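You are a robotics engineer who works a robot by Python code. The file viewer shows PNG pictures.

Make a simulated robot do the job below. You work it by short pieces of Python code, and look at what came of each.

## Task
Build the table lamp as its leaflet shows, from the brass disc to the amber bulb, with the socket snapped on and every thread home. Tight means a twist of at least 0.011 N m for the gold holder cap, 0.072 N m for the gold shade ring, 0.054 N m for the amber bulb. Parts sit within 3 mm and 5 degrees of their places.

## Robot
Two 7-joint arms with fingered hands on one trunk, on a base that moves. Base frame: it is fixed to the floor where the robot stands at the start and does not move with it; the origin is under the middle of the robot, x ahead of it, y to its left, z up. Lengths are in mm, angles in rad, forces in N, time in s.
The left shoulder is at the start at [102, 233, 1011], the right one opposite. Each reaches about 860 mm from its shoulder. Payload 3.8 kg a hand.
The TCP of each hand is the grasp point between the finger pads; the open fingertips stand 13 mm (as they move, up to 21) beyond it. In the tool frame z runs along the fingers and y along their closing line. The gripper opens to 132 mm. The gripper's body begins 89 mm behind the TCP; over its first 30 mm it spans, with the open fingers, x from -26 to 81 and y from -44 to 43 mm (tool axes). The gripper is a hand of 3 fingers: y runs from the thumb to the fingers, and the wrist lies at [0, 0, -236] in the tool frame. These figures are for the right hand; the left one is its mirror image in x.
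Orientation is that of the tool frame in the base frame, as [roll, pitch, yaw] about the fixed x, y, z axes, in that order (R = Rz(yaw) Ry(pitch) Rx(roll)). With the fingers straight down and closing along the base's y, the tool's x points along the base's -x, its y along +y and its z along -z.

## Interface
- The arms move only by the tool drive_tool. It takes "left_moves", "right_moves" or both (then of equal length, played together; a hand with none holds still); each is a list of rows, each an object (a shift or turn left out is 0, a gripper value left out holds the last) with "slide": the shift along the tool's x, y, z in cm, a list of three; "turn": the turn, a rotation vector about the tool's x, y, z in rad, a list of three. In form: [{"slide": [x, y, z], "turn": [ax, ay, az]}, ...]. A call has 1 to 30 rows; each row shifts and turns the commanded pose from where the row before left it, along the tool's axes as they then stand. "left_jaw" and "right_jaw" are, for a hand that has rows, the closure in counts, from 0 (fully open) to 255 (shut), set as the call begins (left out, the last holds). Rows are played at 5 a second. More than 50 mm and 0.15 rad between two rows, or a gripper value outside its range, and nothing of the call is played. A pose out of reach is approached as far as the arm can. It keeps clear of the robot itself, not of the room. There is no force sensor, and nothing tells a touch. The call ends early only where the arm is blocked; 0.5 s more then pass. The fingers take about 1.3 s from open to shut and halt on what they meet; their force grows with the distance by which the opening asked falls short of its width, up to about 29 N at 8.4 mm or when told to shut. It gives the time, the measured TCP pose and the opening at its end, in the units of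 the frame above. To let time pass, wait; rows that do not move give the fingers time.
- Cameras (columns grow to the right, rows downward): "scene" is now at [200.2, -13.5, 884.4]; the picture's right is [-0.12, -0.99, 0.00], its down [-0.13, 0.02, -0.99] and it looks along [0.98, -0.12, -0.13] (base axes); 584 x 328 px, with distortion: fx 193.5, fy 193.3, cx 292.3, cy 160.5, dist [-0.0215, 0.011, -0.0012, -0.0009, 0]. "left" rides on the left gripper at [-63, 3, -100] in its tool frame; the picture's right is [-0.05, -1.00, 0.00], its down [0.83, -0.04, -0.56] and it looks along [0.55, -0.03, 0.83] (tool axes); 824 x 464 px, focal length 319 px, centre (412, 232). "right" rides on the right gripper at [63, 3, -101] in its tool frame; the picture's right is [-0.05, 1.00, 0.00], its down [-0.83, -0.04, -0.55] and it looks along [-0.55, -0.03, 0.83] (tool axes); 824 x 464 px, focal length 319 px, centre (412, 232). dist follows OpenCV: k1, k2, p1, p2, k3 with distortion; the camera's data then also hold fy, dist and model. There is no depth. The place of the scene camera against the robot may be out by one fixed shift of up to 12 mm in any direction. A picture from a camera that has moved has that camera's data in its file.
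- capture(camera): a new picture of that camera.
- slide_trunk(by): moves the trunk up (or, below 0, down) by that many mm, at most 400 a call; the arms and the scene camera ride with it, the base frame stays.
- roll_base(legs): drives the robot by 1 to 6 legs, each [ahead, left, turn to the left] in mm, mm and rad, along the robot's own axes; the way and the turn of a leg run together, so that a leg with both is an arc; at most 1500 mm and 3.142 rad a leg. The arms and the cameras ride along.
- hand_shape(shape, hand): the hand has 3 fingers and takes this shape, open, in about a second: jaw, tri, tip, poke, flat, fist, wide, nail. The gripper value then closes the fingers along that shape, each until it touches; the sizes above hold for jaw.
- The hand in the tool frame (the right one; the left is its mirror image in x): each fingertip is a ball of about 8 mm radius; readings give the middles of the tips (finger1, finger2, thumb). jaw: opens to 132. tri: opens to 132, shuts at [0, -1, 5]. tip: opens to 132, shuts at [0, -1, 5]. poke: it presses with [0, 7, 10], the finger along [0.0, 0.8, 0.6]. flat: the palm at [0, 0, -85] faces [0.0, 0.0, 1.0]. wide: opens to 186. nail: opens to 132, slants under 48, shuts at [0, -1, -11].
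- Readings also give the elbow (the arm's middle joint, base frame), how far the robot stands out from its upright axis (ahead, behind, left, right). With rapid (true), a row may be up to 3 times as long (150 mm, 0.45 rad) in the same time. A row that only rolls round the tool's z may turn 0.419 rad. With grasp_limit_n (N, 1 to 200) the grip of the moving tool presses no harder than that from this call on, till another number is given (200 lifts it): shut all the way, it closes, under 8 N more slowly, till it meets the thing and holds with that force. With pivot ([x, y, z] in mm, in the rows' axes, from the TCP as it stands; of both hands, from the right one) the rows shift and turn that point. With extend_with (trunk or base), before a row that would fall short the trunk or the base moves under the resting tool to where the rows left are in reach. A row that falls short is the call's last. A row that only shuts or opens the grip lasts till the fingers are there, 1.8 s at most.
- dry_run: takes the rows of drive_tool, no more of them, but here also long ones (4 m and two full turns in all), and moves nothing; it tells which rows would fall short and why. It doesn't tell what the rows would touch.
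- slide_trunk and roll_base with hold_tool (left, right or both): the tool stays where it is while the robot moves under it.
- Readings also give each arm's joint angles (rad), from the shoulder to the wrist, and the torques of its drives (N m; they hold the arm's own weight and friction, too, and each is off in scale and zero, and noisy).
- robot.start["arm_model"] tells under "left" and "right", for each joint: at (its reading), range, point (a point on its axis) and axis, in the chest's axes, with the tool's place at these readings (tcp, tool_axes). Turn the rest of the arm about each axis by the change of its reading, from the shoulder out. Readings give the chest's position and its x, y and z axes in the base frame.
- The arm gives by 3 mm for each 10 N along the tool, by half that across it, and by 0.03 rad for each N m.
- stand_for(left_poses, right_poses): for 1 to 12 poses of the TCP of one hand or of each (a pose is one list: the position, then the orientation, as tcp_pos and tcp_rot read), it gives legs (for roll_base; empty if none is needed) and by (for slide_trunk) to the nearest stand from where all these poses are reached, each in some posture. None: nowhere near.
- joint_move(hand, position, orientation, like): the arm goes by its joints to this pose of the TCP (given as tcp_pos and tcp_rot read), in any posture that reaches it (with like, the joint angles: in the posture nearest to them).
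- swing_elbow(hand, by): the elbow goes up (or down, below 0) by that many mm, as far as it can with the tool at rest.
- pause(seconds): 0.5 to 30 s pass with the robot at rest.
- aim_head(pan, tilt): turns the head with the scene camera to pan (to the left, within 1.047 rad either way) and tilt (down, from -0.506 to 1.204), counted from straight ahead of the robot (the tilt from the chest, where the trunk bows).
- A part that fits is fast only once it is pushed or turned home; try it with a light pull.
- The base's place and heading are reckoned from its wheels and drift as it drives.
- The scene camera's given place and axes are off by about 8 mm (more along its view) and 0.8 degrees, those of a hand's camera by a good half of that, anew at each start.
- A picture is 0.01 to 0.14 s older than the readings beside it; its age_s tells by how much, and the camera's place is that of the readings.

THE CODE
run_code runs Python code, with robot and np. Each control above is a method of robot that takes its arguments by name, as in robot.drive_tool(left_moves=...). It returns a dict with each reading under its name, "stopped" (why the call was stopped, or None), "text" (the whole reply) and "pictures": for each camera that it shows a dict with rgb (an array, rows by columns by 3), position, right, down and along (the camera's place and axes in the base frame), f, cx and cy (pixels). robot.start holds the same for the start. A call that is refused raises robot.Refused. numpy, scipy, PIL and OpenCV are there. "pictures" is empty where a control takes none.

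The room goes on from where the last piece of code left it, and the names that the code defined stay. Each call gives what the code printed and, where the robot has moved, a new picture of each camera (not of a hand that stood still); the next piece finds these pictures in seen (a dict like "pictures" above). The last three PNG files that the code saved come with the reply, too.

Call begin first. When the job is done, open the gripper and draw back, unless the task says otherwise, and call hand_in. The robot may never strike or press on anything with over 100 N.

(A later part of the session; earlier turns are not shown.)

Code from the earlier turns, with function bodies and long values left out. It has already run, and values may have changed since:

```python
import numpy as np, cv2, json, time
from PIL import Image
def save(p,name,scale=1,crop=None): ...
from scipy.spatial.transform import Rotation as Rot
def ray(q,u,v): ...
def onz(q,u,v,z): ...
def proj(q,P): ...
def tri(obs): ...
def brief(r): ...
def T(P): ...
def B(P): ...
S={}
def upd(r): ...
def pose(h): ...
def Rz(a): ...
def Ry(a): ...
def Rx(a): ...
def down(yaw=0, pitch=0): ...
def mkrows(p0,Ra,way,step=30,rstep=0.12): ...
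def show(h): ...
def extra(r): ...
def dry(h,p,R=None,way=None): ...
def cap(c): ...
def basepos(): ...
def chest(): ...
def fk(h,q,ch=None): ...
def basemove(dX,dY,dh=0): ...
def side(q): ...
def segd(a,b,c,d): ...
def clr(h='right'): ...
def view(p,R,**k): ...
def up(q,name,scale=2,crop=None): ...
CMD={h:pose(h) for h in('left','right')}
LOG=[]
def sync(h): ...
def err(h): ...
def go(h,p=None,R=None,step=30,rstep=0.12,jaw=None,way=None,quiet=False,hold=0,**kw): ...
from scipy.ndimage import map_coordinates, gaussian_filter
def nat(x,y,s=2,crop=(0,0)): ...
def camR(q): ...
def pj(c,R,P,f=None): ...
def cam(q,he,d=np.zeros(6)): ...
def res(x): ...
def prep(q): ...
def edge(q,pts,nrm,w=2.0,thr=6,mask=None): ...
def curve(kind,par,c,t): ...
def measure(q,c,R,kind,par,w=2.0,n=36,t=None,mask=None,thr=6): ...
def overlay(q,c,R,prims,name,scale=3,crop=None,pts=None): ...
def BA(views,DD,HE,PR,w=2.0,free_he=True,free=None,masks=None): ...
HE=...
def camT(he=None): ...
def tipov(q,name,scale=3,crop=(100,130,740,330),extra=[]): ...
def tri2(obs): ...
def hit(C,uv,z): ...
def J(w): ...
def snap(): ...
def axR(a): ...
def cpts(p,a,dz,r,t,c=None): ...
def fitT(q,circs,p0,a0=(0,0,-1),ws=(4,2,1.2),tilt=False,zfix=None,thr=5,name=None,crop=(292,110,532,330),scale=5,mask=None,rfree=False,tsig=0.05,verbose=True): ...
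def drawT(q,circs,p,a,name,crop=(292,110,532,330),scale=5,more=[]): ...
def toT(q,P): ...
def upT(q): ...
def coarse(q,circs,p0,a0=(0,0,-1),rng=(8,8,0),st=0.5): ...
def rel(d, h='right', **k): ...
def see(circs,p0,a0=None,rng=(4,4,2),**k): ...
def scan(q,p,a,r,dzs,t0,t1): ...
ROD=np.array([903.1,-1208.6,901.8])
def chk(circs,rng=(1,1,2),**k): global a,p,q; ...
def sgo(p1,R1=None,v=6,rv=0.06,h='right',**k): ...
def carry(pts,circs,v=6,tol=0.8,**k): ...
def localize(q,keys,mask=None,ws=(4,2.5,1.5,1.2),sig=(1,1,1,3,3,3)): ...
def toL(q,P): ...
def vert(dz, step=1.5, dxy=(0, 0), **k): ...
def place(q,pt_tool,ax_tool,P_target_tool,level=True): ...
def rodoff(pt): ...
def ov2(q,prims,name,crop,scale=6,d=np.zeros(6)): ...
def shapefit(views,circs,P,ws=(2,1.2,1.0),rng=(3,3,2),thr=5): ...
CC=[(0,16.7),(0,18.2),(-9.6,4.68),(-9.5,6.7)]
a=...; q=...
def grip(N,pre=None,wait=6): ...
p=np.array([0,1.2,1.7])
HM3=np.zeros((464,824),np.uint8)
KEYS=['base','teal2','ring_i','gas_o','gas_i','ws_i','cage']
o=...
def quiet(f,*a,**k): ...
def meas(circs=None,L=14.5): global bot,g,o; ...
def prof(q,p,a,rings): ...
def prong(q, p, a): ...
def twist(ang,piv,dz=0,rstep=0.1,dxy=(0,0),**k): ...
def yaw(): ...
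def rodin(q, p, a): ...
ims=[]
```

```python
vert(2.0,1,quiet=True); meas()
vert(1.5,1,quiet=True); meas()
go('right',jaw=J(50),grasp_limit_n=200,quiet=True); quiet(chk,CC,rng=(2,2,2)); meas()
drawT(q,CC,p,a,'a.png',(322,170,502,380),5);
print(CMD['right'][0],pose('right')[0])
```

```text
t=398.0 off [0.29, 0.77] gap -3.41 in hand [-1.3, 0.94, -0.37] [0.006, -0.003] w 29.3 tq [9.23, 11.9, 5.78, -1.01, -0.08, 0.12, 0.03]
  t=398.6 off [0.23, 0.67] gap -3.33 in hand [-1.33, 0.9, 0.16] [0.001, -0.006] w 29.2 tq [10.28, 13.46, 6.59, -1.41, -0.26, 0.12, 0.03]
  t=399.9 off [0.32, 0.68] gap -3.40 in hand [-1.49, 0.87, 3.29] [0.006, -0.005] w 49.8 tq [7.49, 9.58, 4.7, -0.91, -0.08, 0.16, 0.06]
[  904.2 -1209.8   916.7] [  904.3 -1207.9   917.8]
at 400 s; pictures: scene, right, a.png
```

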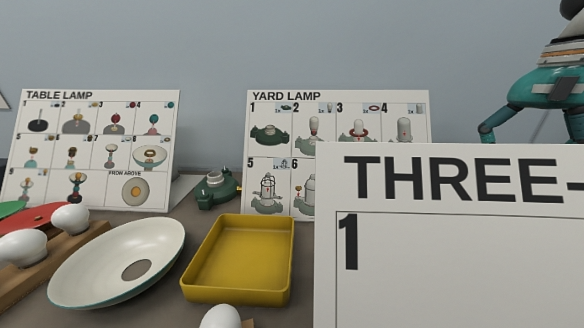

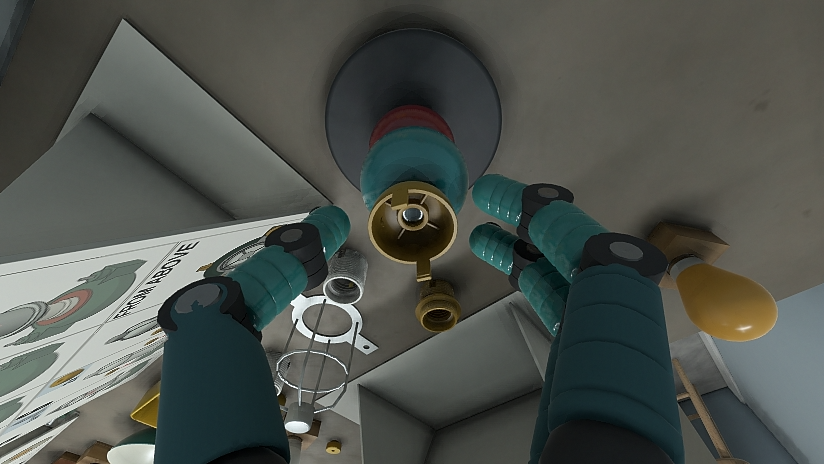

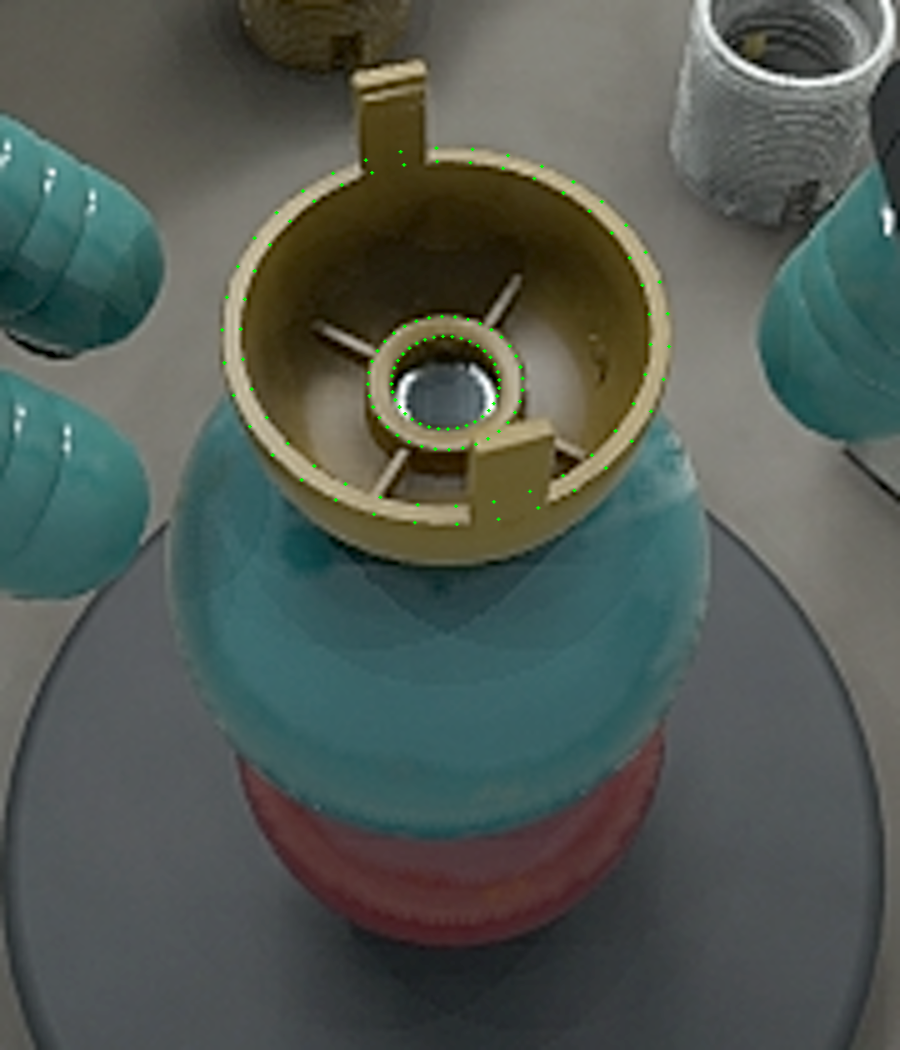

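```python
YAW=-3.79   # unwrapped yaw of the right tool
def centre(circs,tg,tol=0.5,n=3,rng=(3,3,2)):
    global p,a,q
    for i in range(n+1):
        q=snap(); a=upT(q); p=coarse(q,circs,p,a,rng); p,a=fitT(q,circs,p,a,ws=(2,1.2),verbose=False)
        d=p-tg
        if np.linalg.norm(d[:2])<tol and abs(d[2])<0.8 or i==n: break
        rel(d*0.8,step=2,quiet=True,hold=1); p=p-d*0.8
    print('  centred',np.round(p,2).tolist())
def capstroke(N=5,ang=None):
    global YAW,p,a
    t=prong(q,p,a)
    cands=[d for d in range(100,int(np.degrees(1.8-YAW))+1) if abs((t-d+90)%180-90)<=25]
    D=np.radians(max(cands))
    twist(D,[p[0],p[1],0],rstep=0.14,quiet=True); YAW+=D
    centre(CC,np.array([-0.3,0.8,1.8]))
    piv=[p[0],p[1],0]
    grip(N,pre=40); meas(); t0=prong(q,p,a); print('   start yaw %.2f prong'%YAW,t0)
    tot=YAW+3.8; n=int(np.ceil(tot/1.9))
    for i in range(n):
        twist(-tot/n,piv,dz=-tot/n/6.283,quiet=True); YAW-=tot/n; meas(); t1=prong(q,p,a); print('    yaw %.2f prong'%YAW,t1,'tq7',S['right_joint torques'][6])
        if abs(t1-t0)>6: print('SLIP'); return False
    go('right',jaw=J(50),grasp_limit_n=200,quiet=True); quiet(chk,CC,rng=(2,2,2)); meas()
    return True
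for k in range(2):
    if not capstroke(): break
drawT(q,CC,p,a,'a.png',(322,170,502,380),5);
```

```text
centred [-1.01, 0.61, 1.72]
  grip 28.5 [[12.6, 20.7, 4.6], [-12.1, 23.5, 4.6], [0.4, -23.5, 4.4]]
  t=410.3 off [-0.32, -0.42] gap -2.56 in hand [-1.0, 0.97, 1.27] [-0.004, -0.002] w 28.5 tq [8.33, 10.95, 5.24, -0.76, 0.13, 0.24, 0.07]
   start yaw 0.01 prong 156
  t=413.5 off [-1.19, -0.46] gap -3.23 in hand [-1.36, 1.01, 1.05] [0.002, 0.002] w 28.2 tq [9.03, 9.42, 5.37, -0.02, 0.41, 0.21, 0.09]
    yaw -1.26 prong 156 tq7 0.09
  t=416.4 off [-0.58, 0.15] gap -3.73 in hand [-1.78, 1.13, 1.34] [-0.002, 0.003] w 28.9 tq [8.42, 10.1, 5.42, -1.12, 0.04, 0.37, 0.08]
    yaw -2.53 prong 154 tq7 0.08
  t=419.8 off [0.45, 0.57] gap -4.08 in hand [-1.6, 1.88, 1.64] [0.001, 0.001] w 28.9 tq [9.13, 10.97, 5.36, -0.79, 0.04, 0.29, 0.03]
    yaw -3.80 prong 155 tq7 0.03
  t=421.4 off [0.37, 0.75] gap -4.12 in hand [-1.58, 2.36, 2.67] [0.002, 0.003] w 49.0 tq [8.0, 10.14, 4.79, -0.86, -0.08, 0.14, 0.06]
  centred [-0.57, 0.86, 2.09]
  grip 28.7 [[12.0, 22.0, 5.2], [-12.4, 21.9, 5.0], [0.3, -23.0, 4.5]]
  t=434.5 off [0.89, 0.17] gap -4.09 in hand [-0.76, 1.15, 1.88] [0.003, -0.003] w 28.7 tq [8.46, 12.19, 5.03, -0.77, -0.09, 0.15, 0.06]
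   start yaw 1.79 prong 194
  t=438.8 off [-0.34, -0.42] gap -3.50 in hand [-1.03, 0.05, 0.96] [-0.01, -0.008] w 28.9 tq [7.87, 9.67, 4.91, 0.12, 0.9, -0.08, 0.06]
    yaw -0.08 prong 194 tq7 0.06
  t=442.9 off [-0.95, -0.05] gap -4.46 in hand [-0.9, 1.03, 0.84] [-0.016, 0.008] w 29.7 tq [10.09, 10.2, 6.14, -0.57, 0.54, 0.36, 0.09]
    yaw -1.94 prong 191 tq7 0.09
  t=447.0 off [0.48, 0.88] gap -5.11 in hand [-1.02, 1.68, 1.8] [0.007, -0.003] w 29.8 tq [9.85, 9.78, 5.82, -0.39, 0.68, 0.41, 0.1]
    yaw -3.80 prong 193 tq7 0.1
  t=448.2 off [0.62, 0.76] gap -5.28 in hand [-0.09, 3.03, 2.77] [0.007, -0.0] w 49.3 tq [7.8, 11.39, 4.76, -0.88, -0.09, 0.14, 0.05]
at 448 s; pictures: scene, a.png
```

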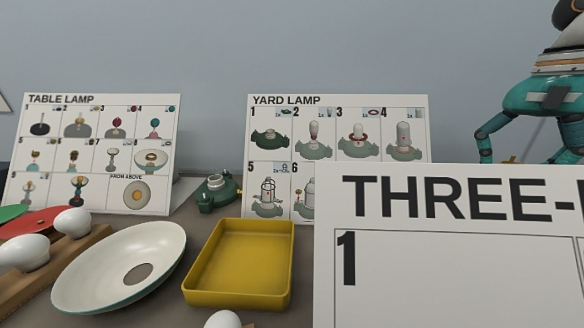

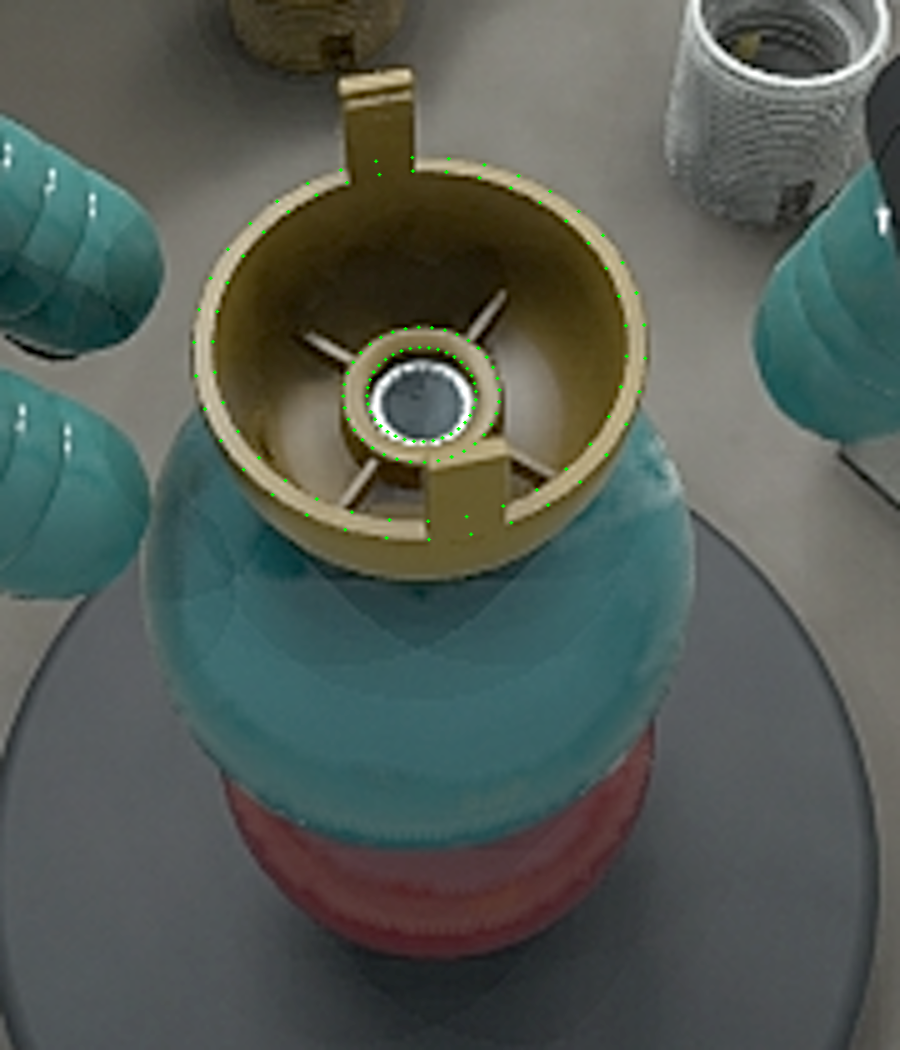

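```python
for k in range(2):
    if not capstroke(): break
drawT(q,CC,p,a,'a.png',(322,170,502,380),5);
```

```text
centred [0.0, 0.43, 1.42]
  grip 28.9 [[12.3, 21.5, 4.7], [-11.6, 21.5, 5.2], [0.2, -23.9, 4.4]]
  t=458.3 off [0.22, -0.38] gap -4.49 in hand [-0.08, 0.43, 1.98] [0.004, -0.001] w 28.9 tq [7.76, 11.83, 5.0, -0.66, 0.09, 0.18, 0.06]
   start yaw -0.06 prong 155
  t=463.1 off [-0.57, -0.07] gap -5.44 in hand [0.45, 0.31, 2.2] [-0.0, 0.006] w 28.8 tq [9.16, 14.42, 5.88, -1.1, -0.23, 0.07, 0.08]
    yaw -1.93 prong 155 tq7 0.08
  t=467.2 off [0.52, 0.66] gap -5.76 in hand [-0.4, 0.12, 3.95] [0.002, 0.003] w 29.0 tq [8.67, 11.92, 5.14, -1.7, -0.6, 0.34, 0.08]
    yaw -3.80 prong 154 tq7 0.08
  t=468.9 off [0.6, 0.74] gap -5.94 in hand [-1.24, -0.35, 3.49] [0.006, -0.001] w 49.3 tq [7.67, 11.16, 4.81, -0.99, -0.13, 0.19, 0.08]
  centred [-1.34, 1.12, 2.31]
  grip 29.8 [[11.7, 22.7, 5.4], [-11.8, 23.0, 5.3], [-0.4, -22.8, 3.5]]
  t=482.3 off [0.72, 0.07] gap -5.54 in hand [-1.21, 1.41, 1.91] [0.002, -0.002] w 29.8 tq [8.31, 12.76, 5.16, -0.94, -0.2, 0.22, 0.07]
   start yaw 1.79 prong 192
  t=486.5 off [-0.33, -0.53] gap -4.88 in hand [-0.91, 1.14, 1.64] [-0.008, -0.004] w 29.1 tq [7.41, 13.28, 4.85, -0.54, -0.06, 0.07, 0.08]
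    yaw -0.08 prong 191 tq7 0.08
  t=490.6 off [-0.93, 0.17] gap -6.19 in hand [-0.59, 0.58, 1.98] [-0.019, 0.014] w 28.8 tq [8.15, 12.65, 5.34, -1.22, -0.43, 0.26, 0.09]
    yaw -1.94 prong 191 tq7 0.09
  t=494.7 off [0.64, 0.63] gap -6.95 in hand [-1.16, 0.48, 3.45] [0.014, -0.003] w 28.8 tq [7.86, 13.45, 5.11, -0.77, 0.03, -0.2, 0.08]
    yaw -3.80 prong 192 tq7 0.08
  t=495.8 off [0.48, 0.62] gap -6.73 in hand [-0.53, -0.24, 4.16] [0.008, -0.003] w 48.6 tq [8.03, 12.01, 4.88, -0.76, -0.09, 0.15, 0.06]
at 496 s; pictures: scene, a.png
```

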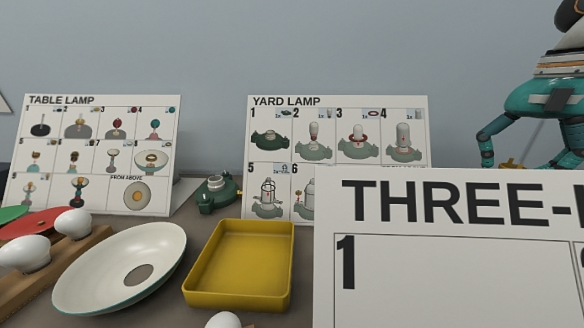

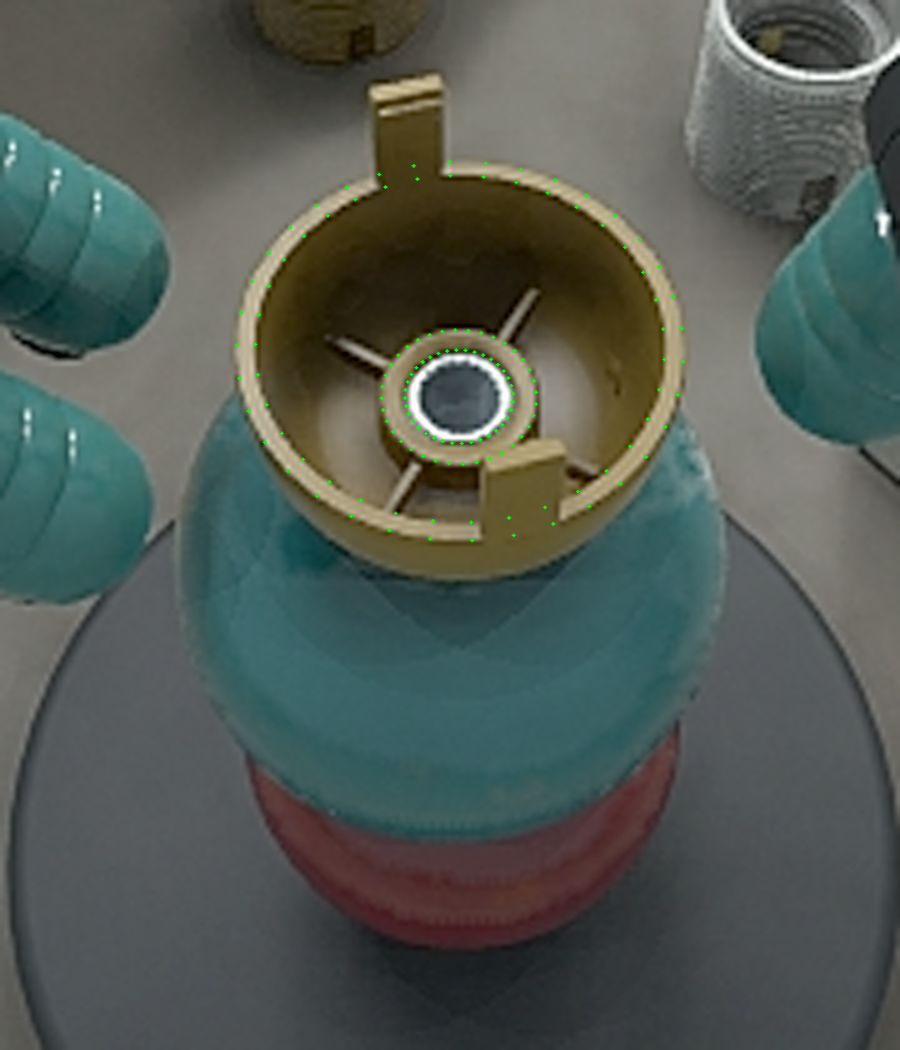

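```python
ok=capstroke()
i1=drawT(q,CC,p,a,None,(342,180,482,340),5)
if ok: ok=capstroke()
i2=drawT(q,CC,p,a,None,(342,180,482,340),5)
Image.fromarray(np.hstack([i1,i2])).save('a.png')
```

```text
centred [-0.17, 0.82, 1.41]
  grip 28.6 [[11.4, 22.0, 5.0], [-12.0, 22.2, 5.6], [-0.2, -24.3, 4.4]]
  t=505.7 off [-0.41, -0.47] gap -5.33 in hand [0.01, 0.95, 1.04] [-0.007, 0.0] w 28.6 tq [8.32, 12.33, 4.96, -0.53, 0.03, 0.07, 0.09]
   start yaw -0.01 prong 155
  t=510.0 off [-0.79, -0.06] gap -6.72 in hand [-0.48, 0.89, 0.74] [-0.008, 0.014] w 28.7 tq [7.53, 12.91, 4.9, -0.87, -0.04, 0.21, 0.22]
    yaw -1.91 prong 215 tq7 0.22
SLIP
at 510 s; pictures: scene, right, a.png
```

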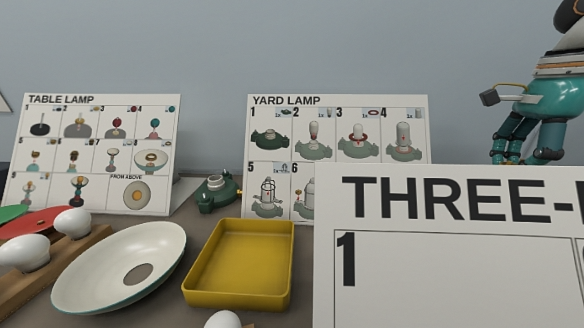

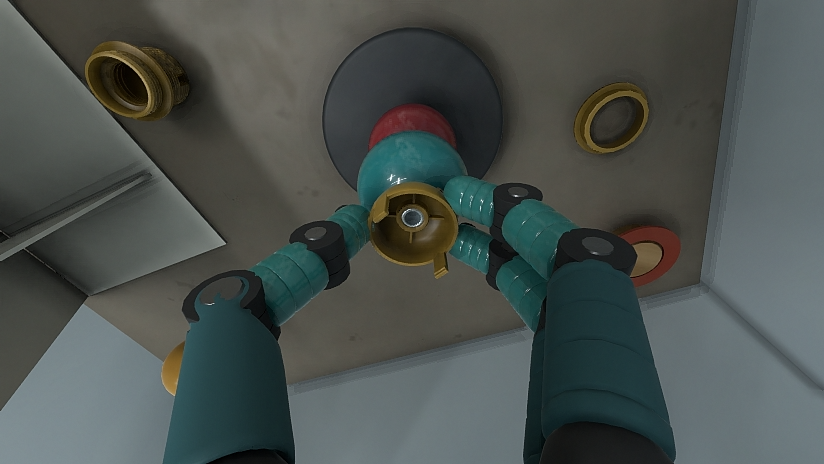

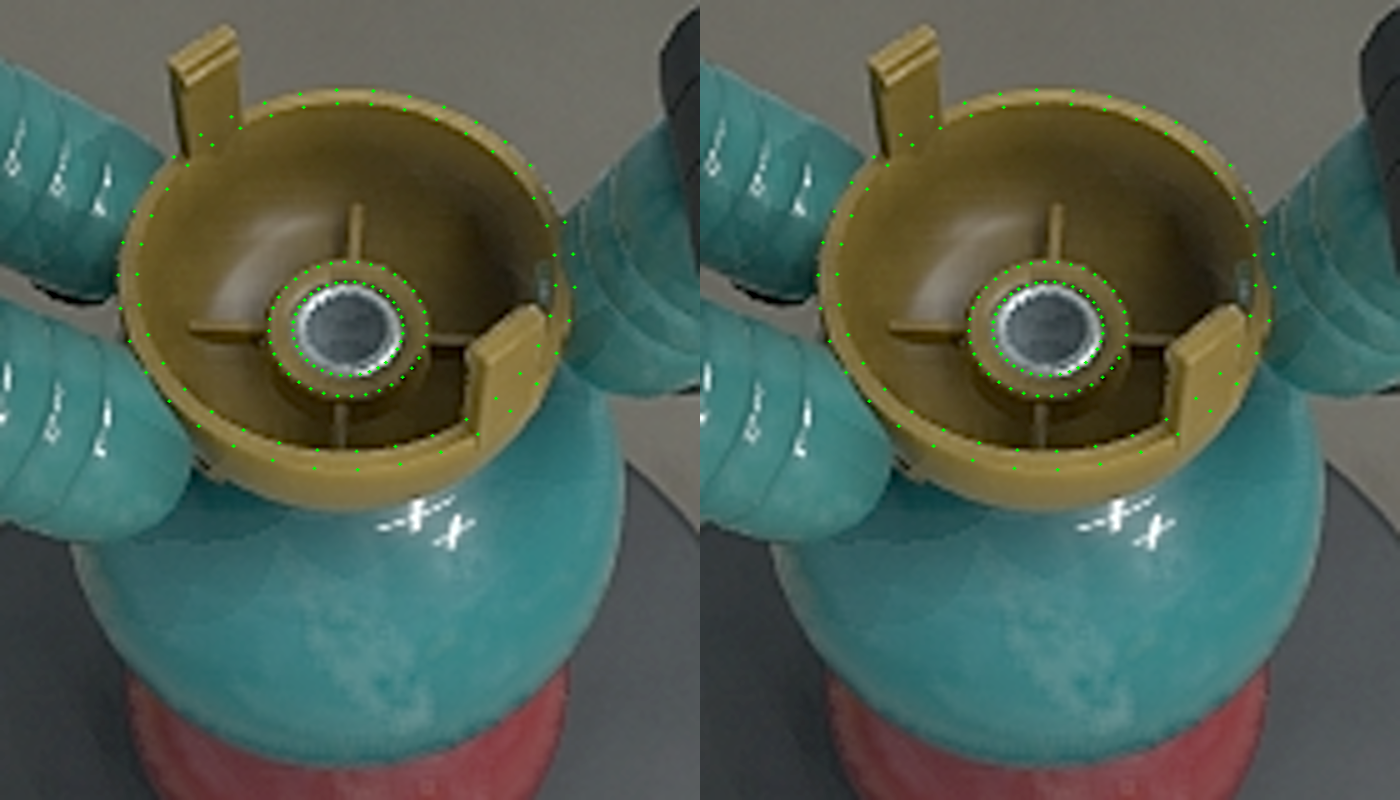

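```python
go('right',jaw=J(56),grasp_limit_n=200,quiet=True); quiet(chk,CC,rng=(2,2,2)); meas()
def prongs(q,p,a):
    t=prong(q,p,a); v=(q['lR'] if 'lR' in q else q['tR'])@axR(a)@np.array([np.cos(np.radians(t)),np.sin(np.radians(t)),0]); return np.degrees(np.arctan2(v[1],v[0]))%180
print('prong world',prongs(q,p,a),'rim',q['lp']+q['lR']@p)
vert(35,6,quiet=True)
twist(0.6,[0,0,0],quiet=True); YAW+=0.6
q=snap(); p=coarse(q,CC,toT(q,[903.1,-1208.6,909.4]),upT(q),(3,3,2)); p,a=fitT(q,CC,p,upT(q),ws=(2,1.2),name='a.png',crop=(322,200,502,380)); localize(q,KEYS,HM3); print('prong world',prongs(q,p,a),'rim',q['lp']+q['lR']@p); cq=q
go('right',way=[([880,-1200,975],down(-2.0)),([800,-1130,950],down(-np.pi))],step=12,rstep=0.11); clr()
s1=snap()
go('right',[790,-1115,890],step=8); clr()
s2=snap(); up(s2,'b.png',5,(312,100,512,300))
```

```text
t=511.2 off [-0.87, 0.02] gap -6.60 in hand [-0.33, 0.78, 0.6] [-0.008, 0.004] w 55.3 tq [8.08, 11.85, 4.92, -0.77, -0.06, 0.16, 0.06]
prong world 105.4317304971618 rim [  903.4 -1207.8   909.7]
  fit p [-0.82, 1.83, 36.19] axis [0.001, 0.003, -1.0] r  [(0, 54, 0.31), (1, 45, 0.36), (2, 58, 0.46), (3, 57, 0.29)]
  loc [ -1.    2.   -0.  -10.2  -2.1  -0. ] [('base', 55, 0.24), ('teal2', 22, 0.19)]
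prong world 113.11113656942699 rim [  903.  -1207.3   910. ]
right t=518.5 p [  798.1 -1129.3   953.2] err [-1.9  0.7  3.2] rerr(mrad) [-5.6 -1.   6. ] w 55.8 q [0.941, 1.854, -0.913, 2.142, 1.735, -1.302, 2.522]
   elbow [  608.6 -1347.5  1265.4] wrist [  797.8 -1128.6  1190.1] leaflet d: upper 228 fore 202 hand 145 chest [ 330.6 -866.7 1177.2]
right t=520.4 p [  787.2 -1113.3   893.2] err [-2.8  1.7  3.2] rerr(mrad) [-3.6 -0.   9. ] w 55.8 q [0.967, 1.77, -1.082, 2.185, 1.578, -1.192, 2.632]
   elbow [  631.1 -1341.7  1240. ] wrist [  789.  -1113.4  1129. ] leaflet d: upper 206 fore 159 hand 137 chest [ 334.1 -866.1 1175.5]
at 520 s; pictures: scene, right, a.png, b.png
```

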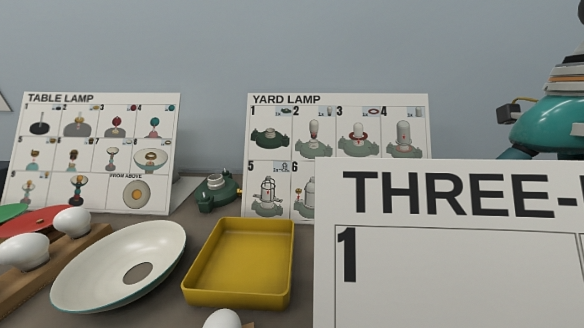

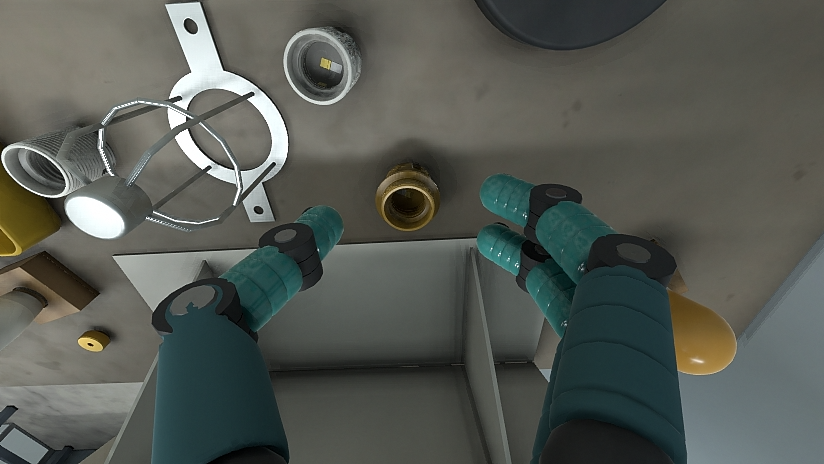

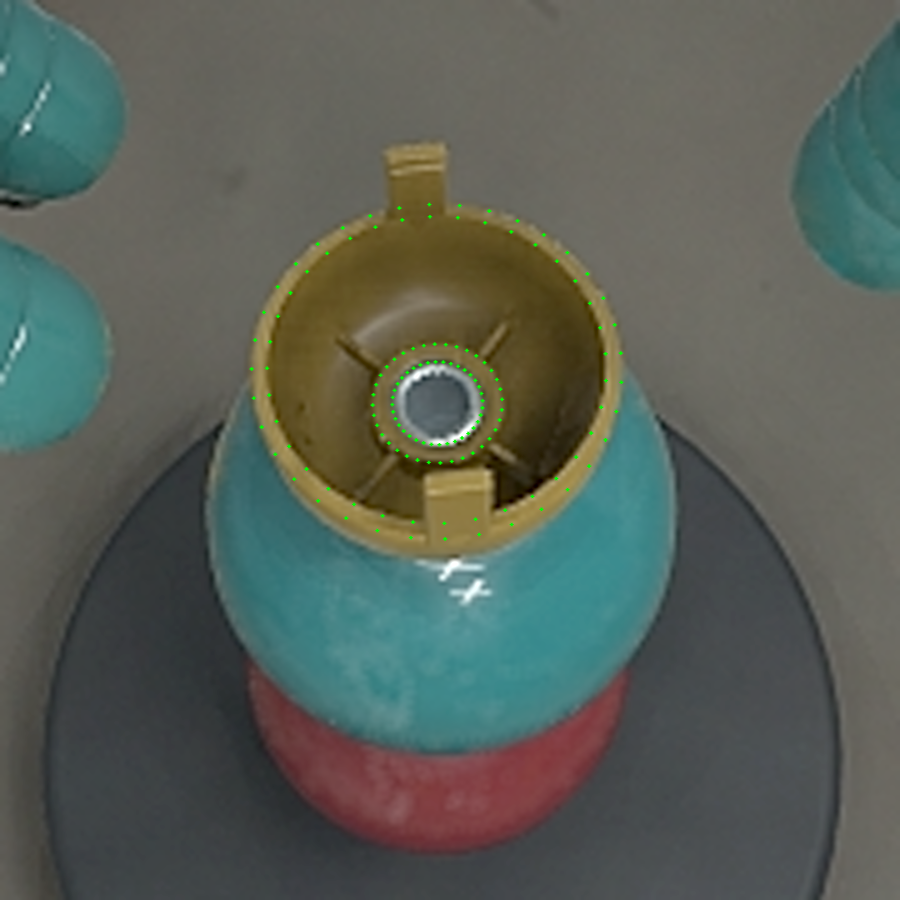

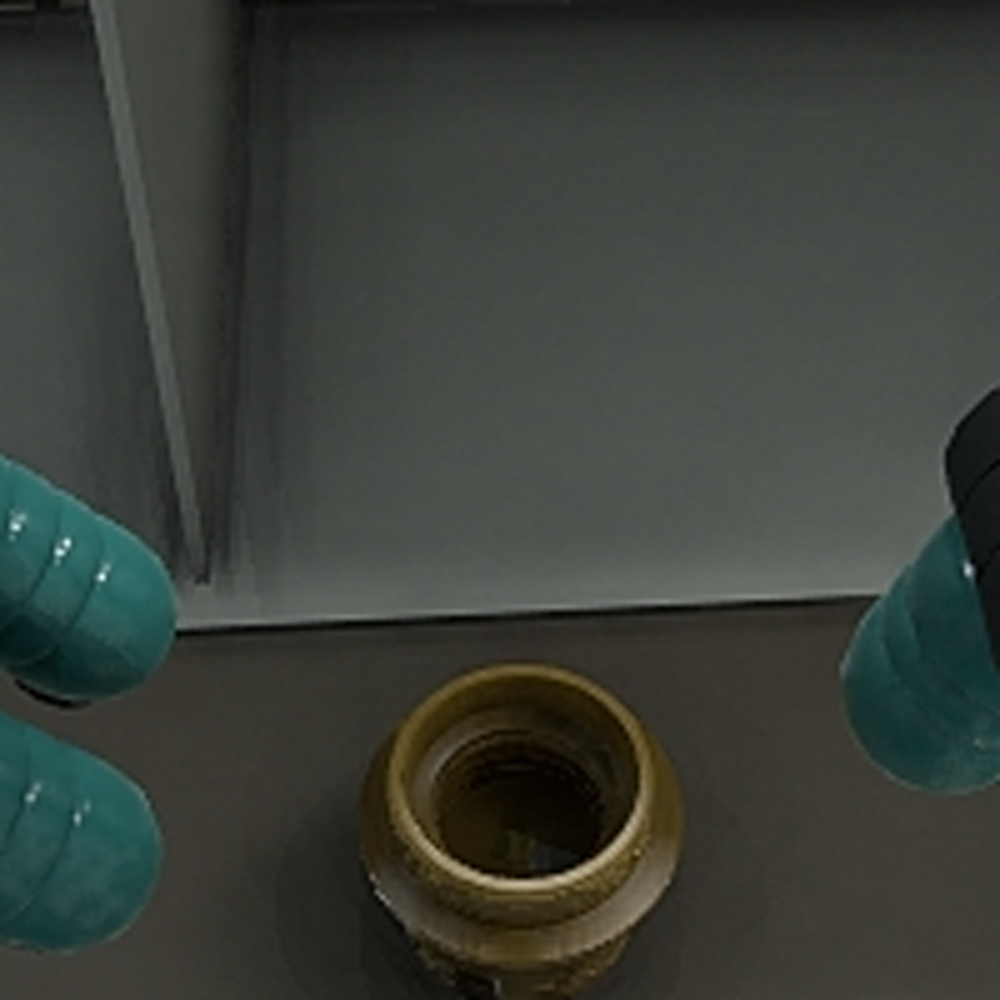

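```python
go('right',[800,-1112,845],down(-np.pi,0.3),step=6,rstep=0.06); clr()
s3=snap(); up(s3,'a.png',7,(332,120,492,280))
go('right',way=[([790,-1115,880],down(-np.pi)),([750,-1115,860],down(-np.pi))],step=6,rstep=0.06); clr()
s4=snap(); up(s4,'b.png',6,(322,180,502,350))
```

```text
right t=522.3 p [  799.6 -1110.4   848.6] err [-0.4  1.6  3.6] rerr(mrad) [ 1.5  5.  12.5] w 55.8 q [0.981, 1.52, -1.124, 1.815, 1.765, -1.401, 2.409]
   elbow [  678.6 -1311.9  1181.4] wrist [  870.8 -1109.8  1073.7] leaflet d: upper 153 fore 144 hand 196 chest [ 334.3 -866.1 1175.5]
right t=525.5 p [  749.5 -1115.8   863.8] err [-0.5 -0.8  3.8] rerr(mrad) [ 4.5  6.  15. ] w 55.8 q [0.864, 1.796, -1.105, 2.299, 1.468, -1.089, 2.724]
   elbow [  621.8 -1347.5  1239.9] wrist [  750.6 -1116.9  1099.8] leaflet d: upper 209 fore 119 hand 98 chest [ 333.9 -866.1 1175.6]
at 526 s; pictures: scene, right, a.png, b.png
```

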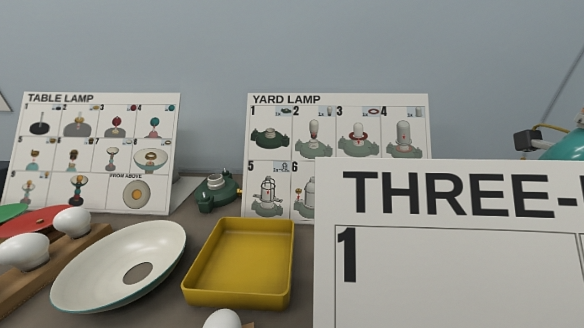

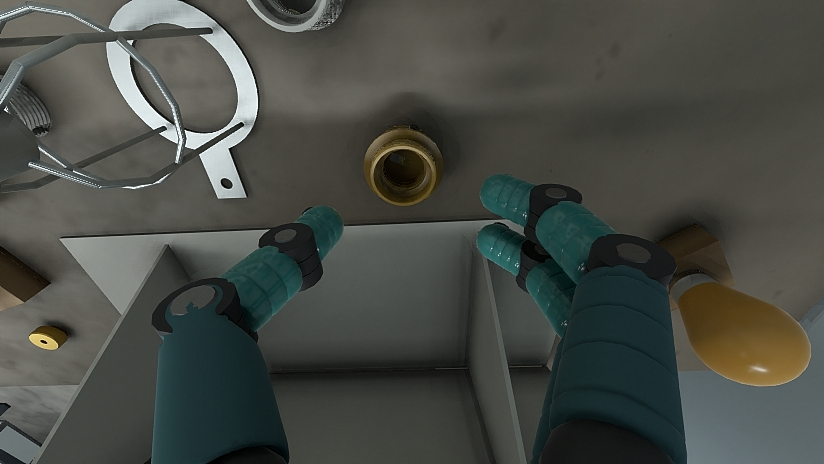

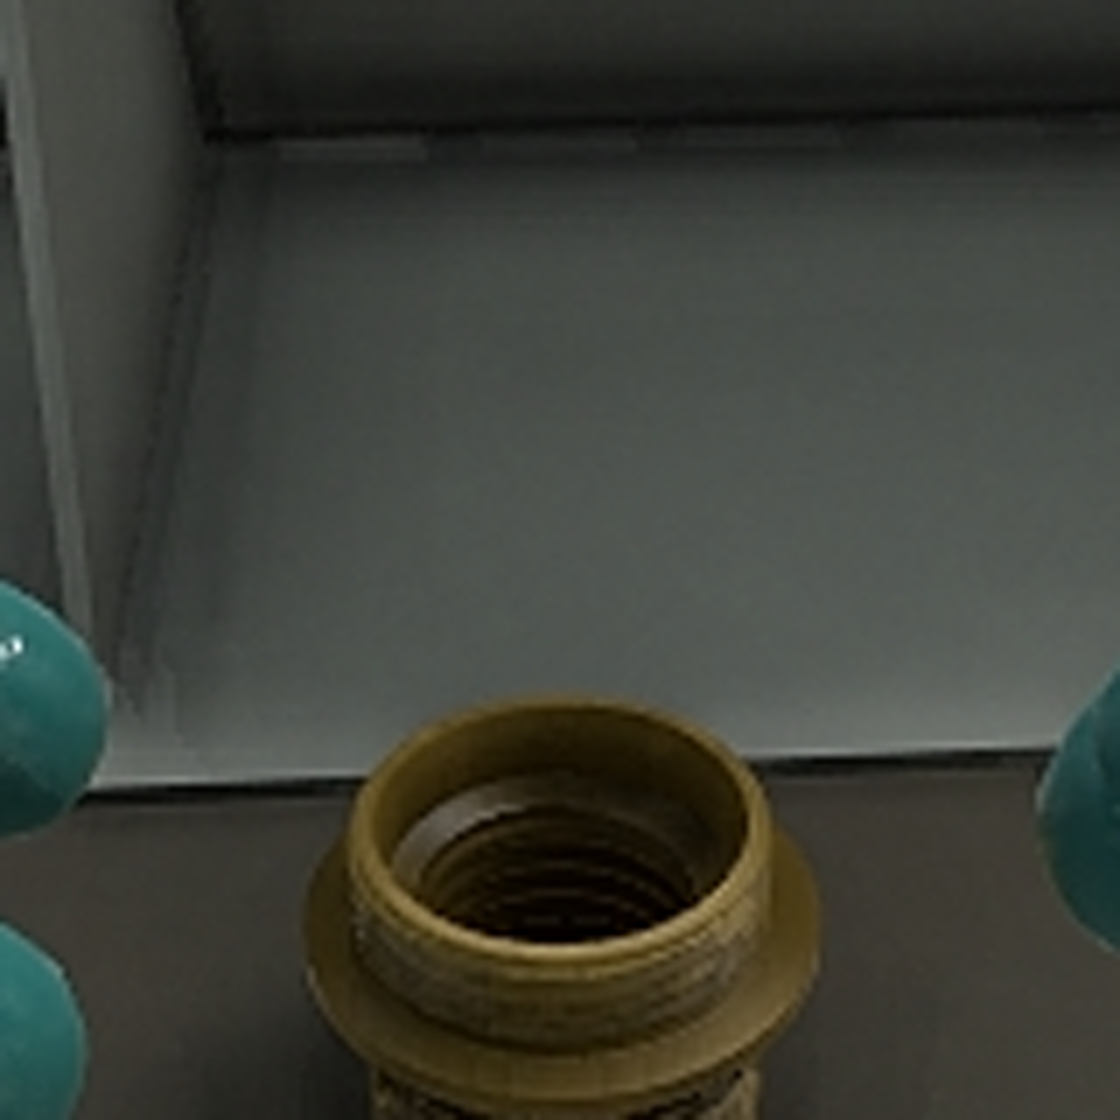

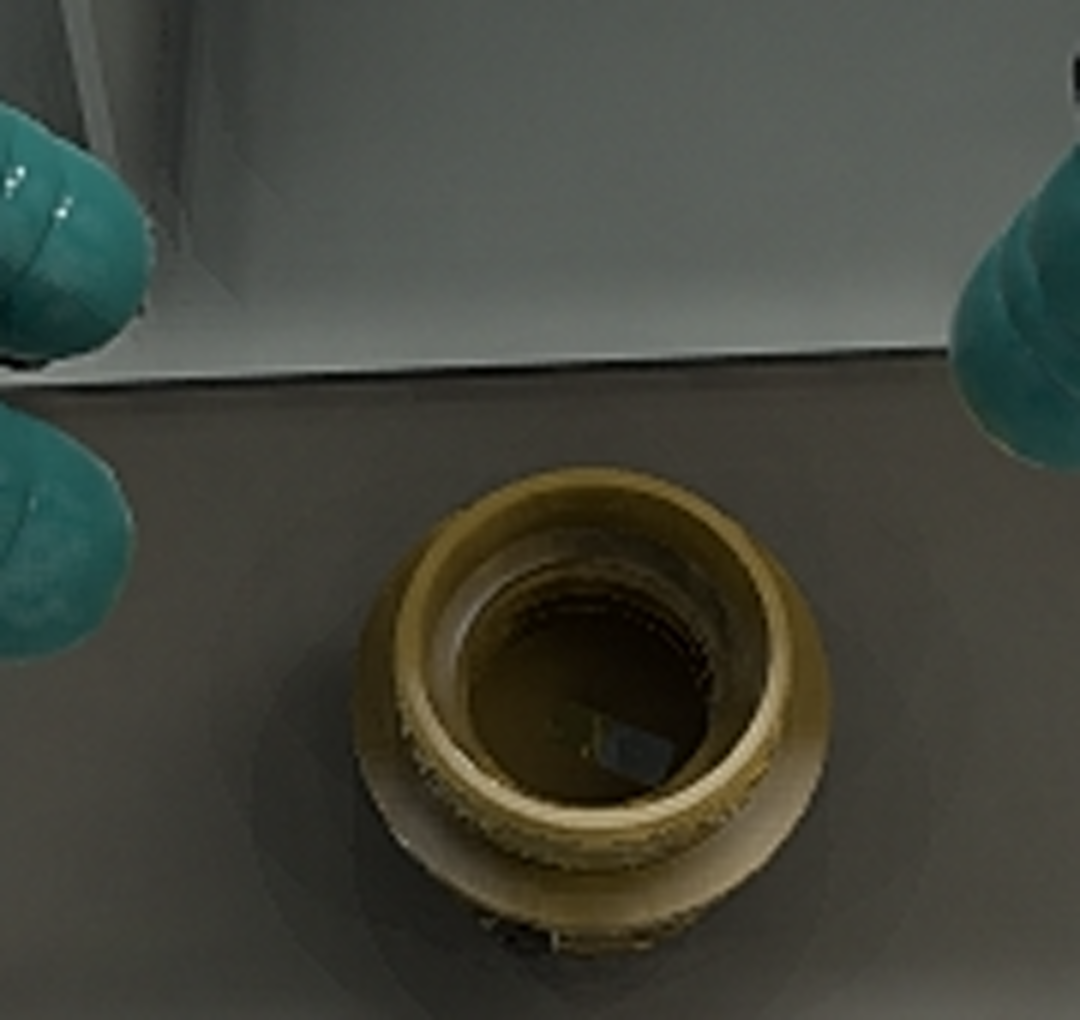

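```python
P,e=tri2([(cam(s2,HE),nat(521,775,5,(312,100))),(cam(s3,HE),nat(563,828,7,(332,120))),(cam(s4,HE),nat(595,645,6,(322,180)))]); print(P,e)
SC=[(0,16.7),(0,18.6),(-13,24,-100,100)]
Pw,SC,ps=shapefit([s1,s2,s3,s4],SC,P,ws=(3,2,1.2,1.0))
H_=Pw[2]-757.8; print('height',H_)
ex=[(-H_,19.3,-90,90),(-H_+11,19.3,-90,90)]
i1=drawT(s3,SC+ex,ps[2],upT(s3),None,(362,205,462,345),8); i2=drawT(s3,[],ps[2],upT(s3),None,(362,205,462,345),8)
Image.fromarray(np.hstack([i1,i2])).save('a.png')
```

```text
[  744.1 -1109.8   799.1] [0.4, 0.4, 0.8]
P [745.54, -1109.7, 802.21] shape [[0.0, 16.57], [-0.0, 16.57], [-12.36, 23.83]] rms 0.25564017027194835
height 44.41316079454384
at 526 s; pictures: a.png
```

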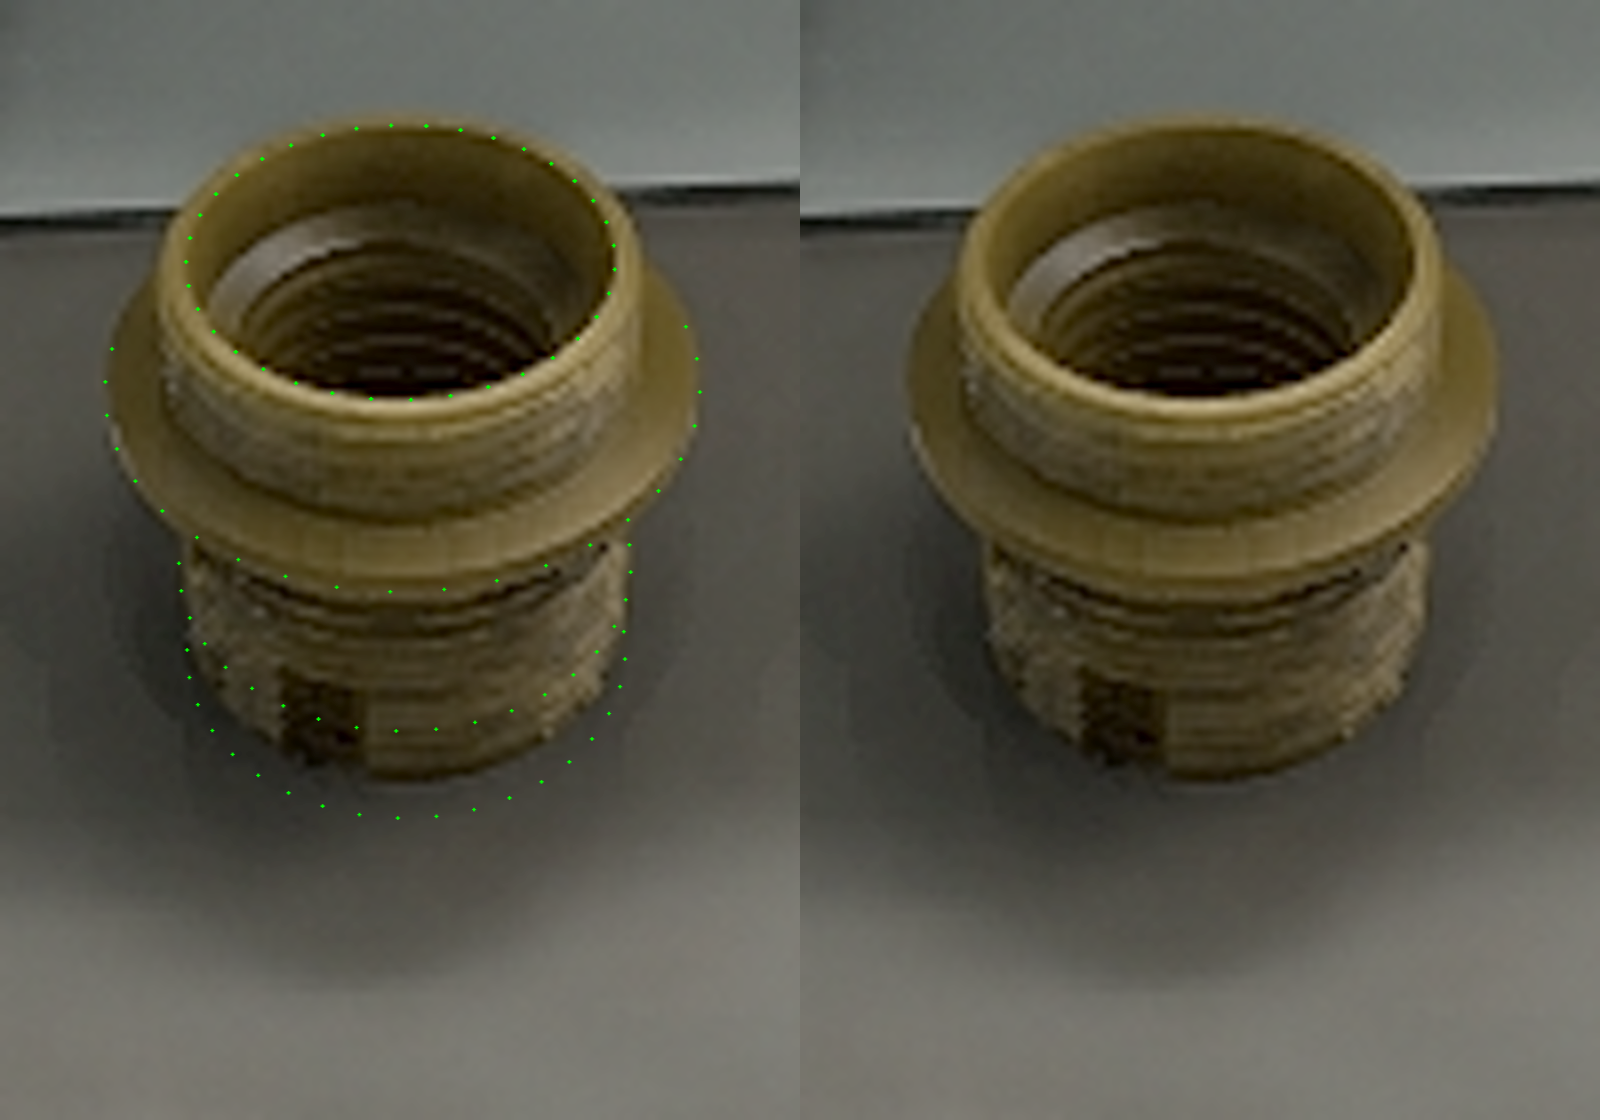

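```python
from PIL import ImageDraw
def unwrap(q,p,a,r,dz0,dz1,t0,t1,sx=12,sz=14,gain=0.6):
    c,R=camT(); ts=np.arange(t0,t1,1/sx); zs=np.arange(dz1,dz0,-1/sz)
    A=axR(a); Tt,Z=np.meshgrid(np.radians(ts),zs)
    P=p+np.stack([r*np.cos(Tt),r*np.sin(Tt),Z],-1).reshape(-1,3)@A.T
    u=pj(c,R,P).reshape(*Z.shape,2).astype(np.float32)
    im=cv2.remap(q['rgb'],u[...,0],u[...,1],cv2.INTER_CUBIC); im=(255*(im/255.)**gain).astype(np.uint8)
    I=Image.fromarray(im); D=ImageDraw.Draw(I)
    for t in range(int(np.ceil(t0/5)*5),int(t1),5):
        x=(t-t0)*sx; D.line([x,0,x,12],fill=(0,255,0)); D.line([x,im.shape[0]-12,x,im.shape[0]],fill=(0,255,0)); D.text((x+2,12),str(t),fill=(255,255,255))
    for z in range(int(np.ceil(dz0/5)*5),int(dz1)+1,5):
        y=(dz1-z)*sz; D.line([0,y,12,y],fill=(0,255,0)); D.text((14,y),str(z),fill=(255,255,255))
    return np.array(I)
def wang(q,a,t):
    v=(q['lR'] if 'lR' in q else q['tR'])@axR(a)@np.array([np.cos(np.radians(t)),np.sin(np.radians(t)),0]); return np.degrees(np.arctan2(v[1],v[0]))
Image.fromarray(unwrap(s3,ps[2],upT(s3),19.2,-45,-22,-60,40)).save('a.png'); print(wang(s3,upT(s3),0))
pc,ac=fitT(cq,CC,toT(cq,[903.1,-1207.6,909.6]),upT(cq),ws=(3,2,1.2))
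i1=unwrap(cq,pc,ac,18.2,-4,15,-50,50); i2=unwrap(cq,pc,ac,16.7,-4,15,130,230)
Image.fromarray(np.vstack([i1,i2])).save('b.png'); print(wang(cq,ac,0))
```

```text
0.7448451336700702
  fit p [-1.59, 1.65, 39.36] axis [0.001, 0.003, -1.0] r  [(0, 17, 0.42), (1, 34, 0.57), (2, 41, 0.63), (3, 31, 0.55)]
106.11077062147477
at 526 s; pictures: a.png, b.png
```

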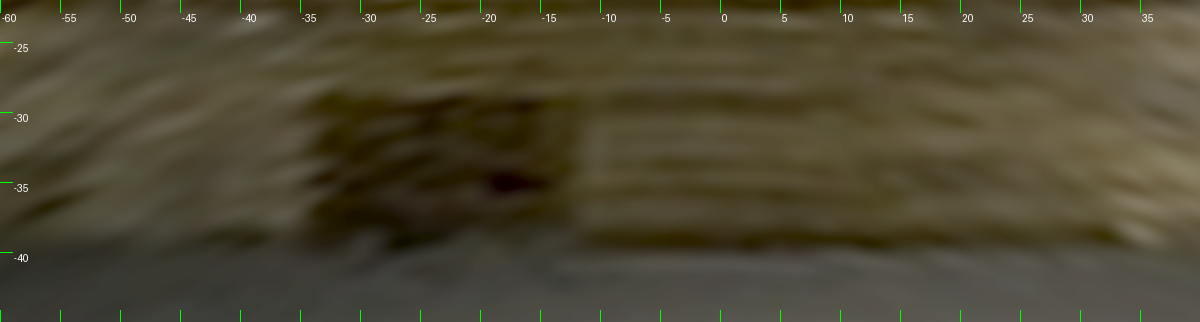

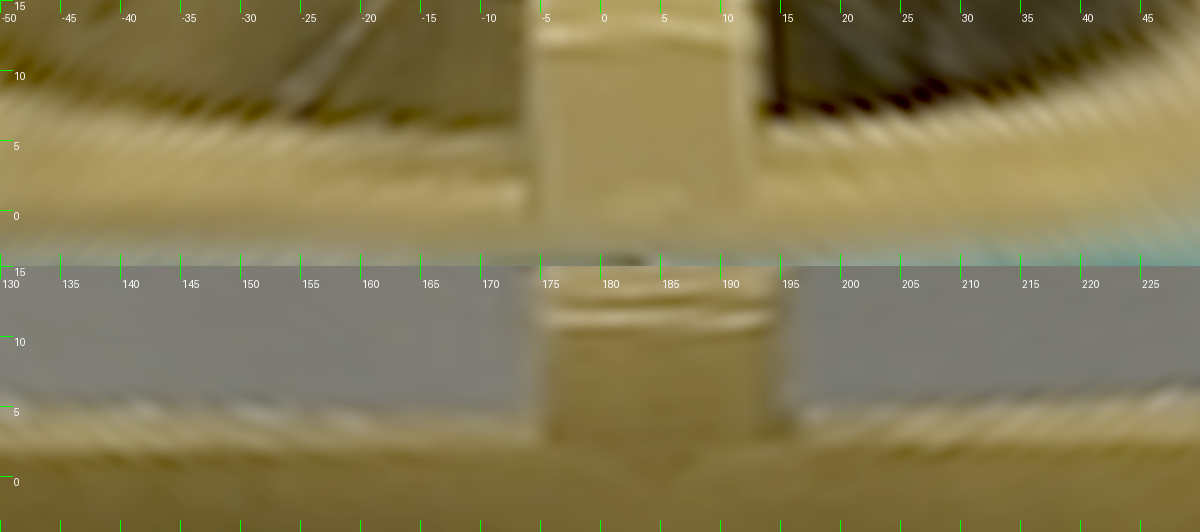

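```python
SC=[(0,16.6),(-12.4,23.8,-60,60)]
SOCK=Pw.copy()
errs=np.array([Rot.from_matrix(l[3][1]@l[2].T).as_rotvec() for l in LOG[-12:]]); E=errs.mean(0); print(E*1000)
CMD['right']=(CMD['right'][0]+np.mean([l[3][0]-l[1] for l in LOG[-4:]],0),Rot.from_rotvec(E).as_matrix()@CMD['right'][1])
go('right',[SOCK[0],SOCK[1]+1,825],down(-np.pi-0.06),step=5,jaw=J(60)); clr()
q,p,a=see(SC,toT(snap(),SOCK),rng=(4,4,3))
if np.linalg.norm(p[:2]-[0,1])<4:
    rel(p-[0,1.0,1.8],step=3); clr()
    p=np.array([0,1,1.8]); centre(SC,np.array([0,1.0,1.8]),tol=0.7)
    drawT(q,SC+[(-39.5,19.2,-60,60)],p,a,'a.png',(292,130,532,350));
```

```text
[-0.4  0.4 12.5]
right t=527.6 p [  745.7 -1109.8   825.6] err [ 0.1 -1.1  0.6] rerr(mrad) [ 2.6 -0.2  1. ] w 59.7 q [0.808, 1.705, -1.138, 2.271, 1.34, -1.061, 2.866]
   elbow [  635.4 -1343.9  1212.1] wrist [  746.7 -1110.7  1061.7] leaflet d: upper 187 fore 94 hand 94 chest [ 334.1 -866.2 1175.6]
  fit p [-0.44, 0.91, 23.2] axis [0.0, -0.003, -1.0] r  [(0, 60, 0.24), (1, 19, 0.53)]
  world [  745.2 -1110.7   802.4]
right t=529.7 p [  743.1 -1109.3   802.5] err [-2.  -0.8 -1.1] rerr(mrad) [ 2.6 -0.2  1. ] w 59.7 q [0.773, 1.658, -1.157, 2.244, 1.274, -1.04, 2.889]
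   elbow [  640.3 -1342.   1196.6] wrist [  744.6 -1110.2  1039.2] leaflet d: upper 175 fore 81 hand 92 chest [ 334.  -866.1 1175.6]
  centred [-0.22, 1.35, 1.23]
at 530 s; pictures: scene, right, a.png
```

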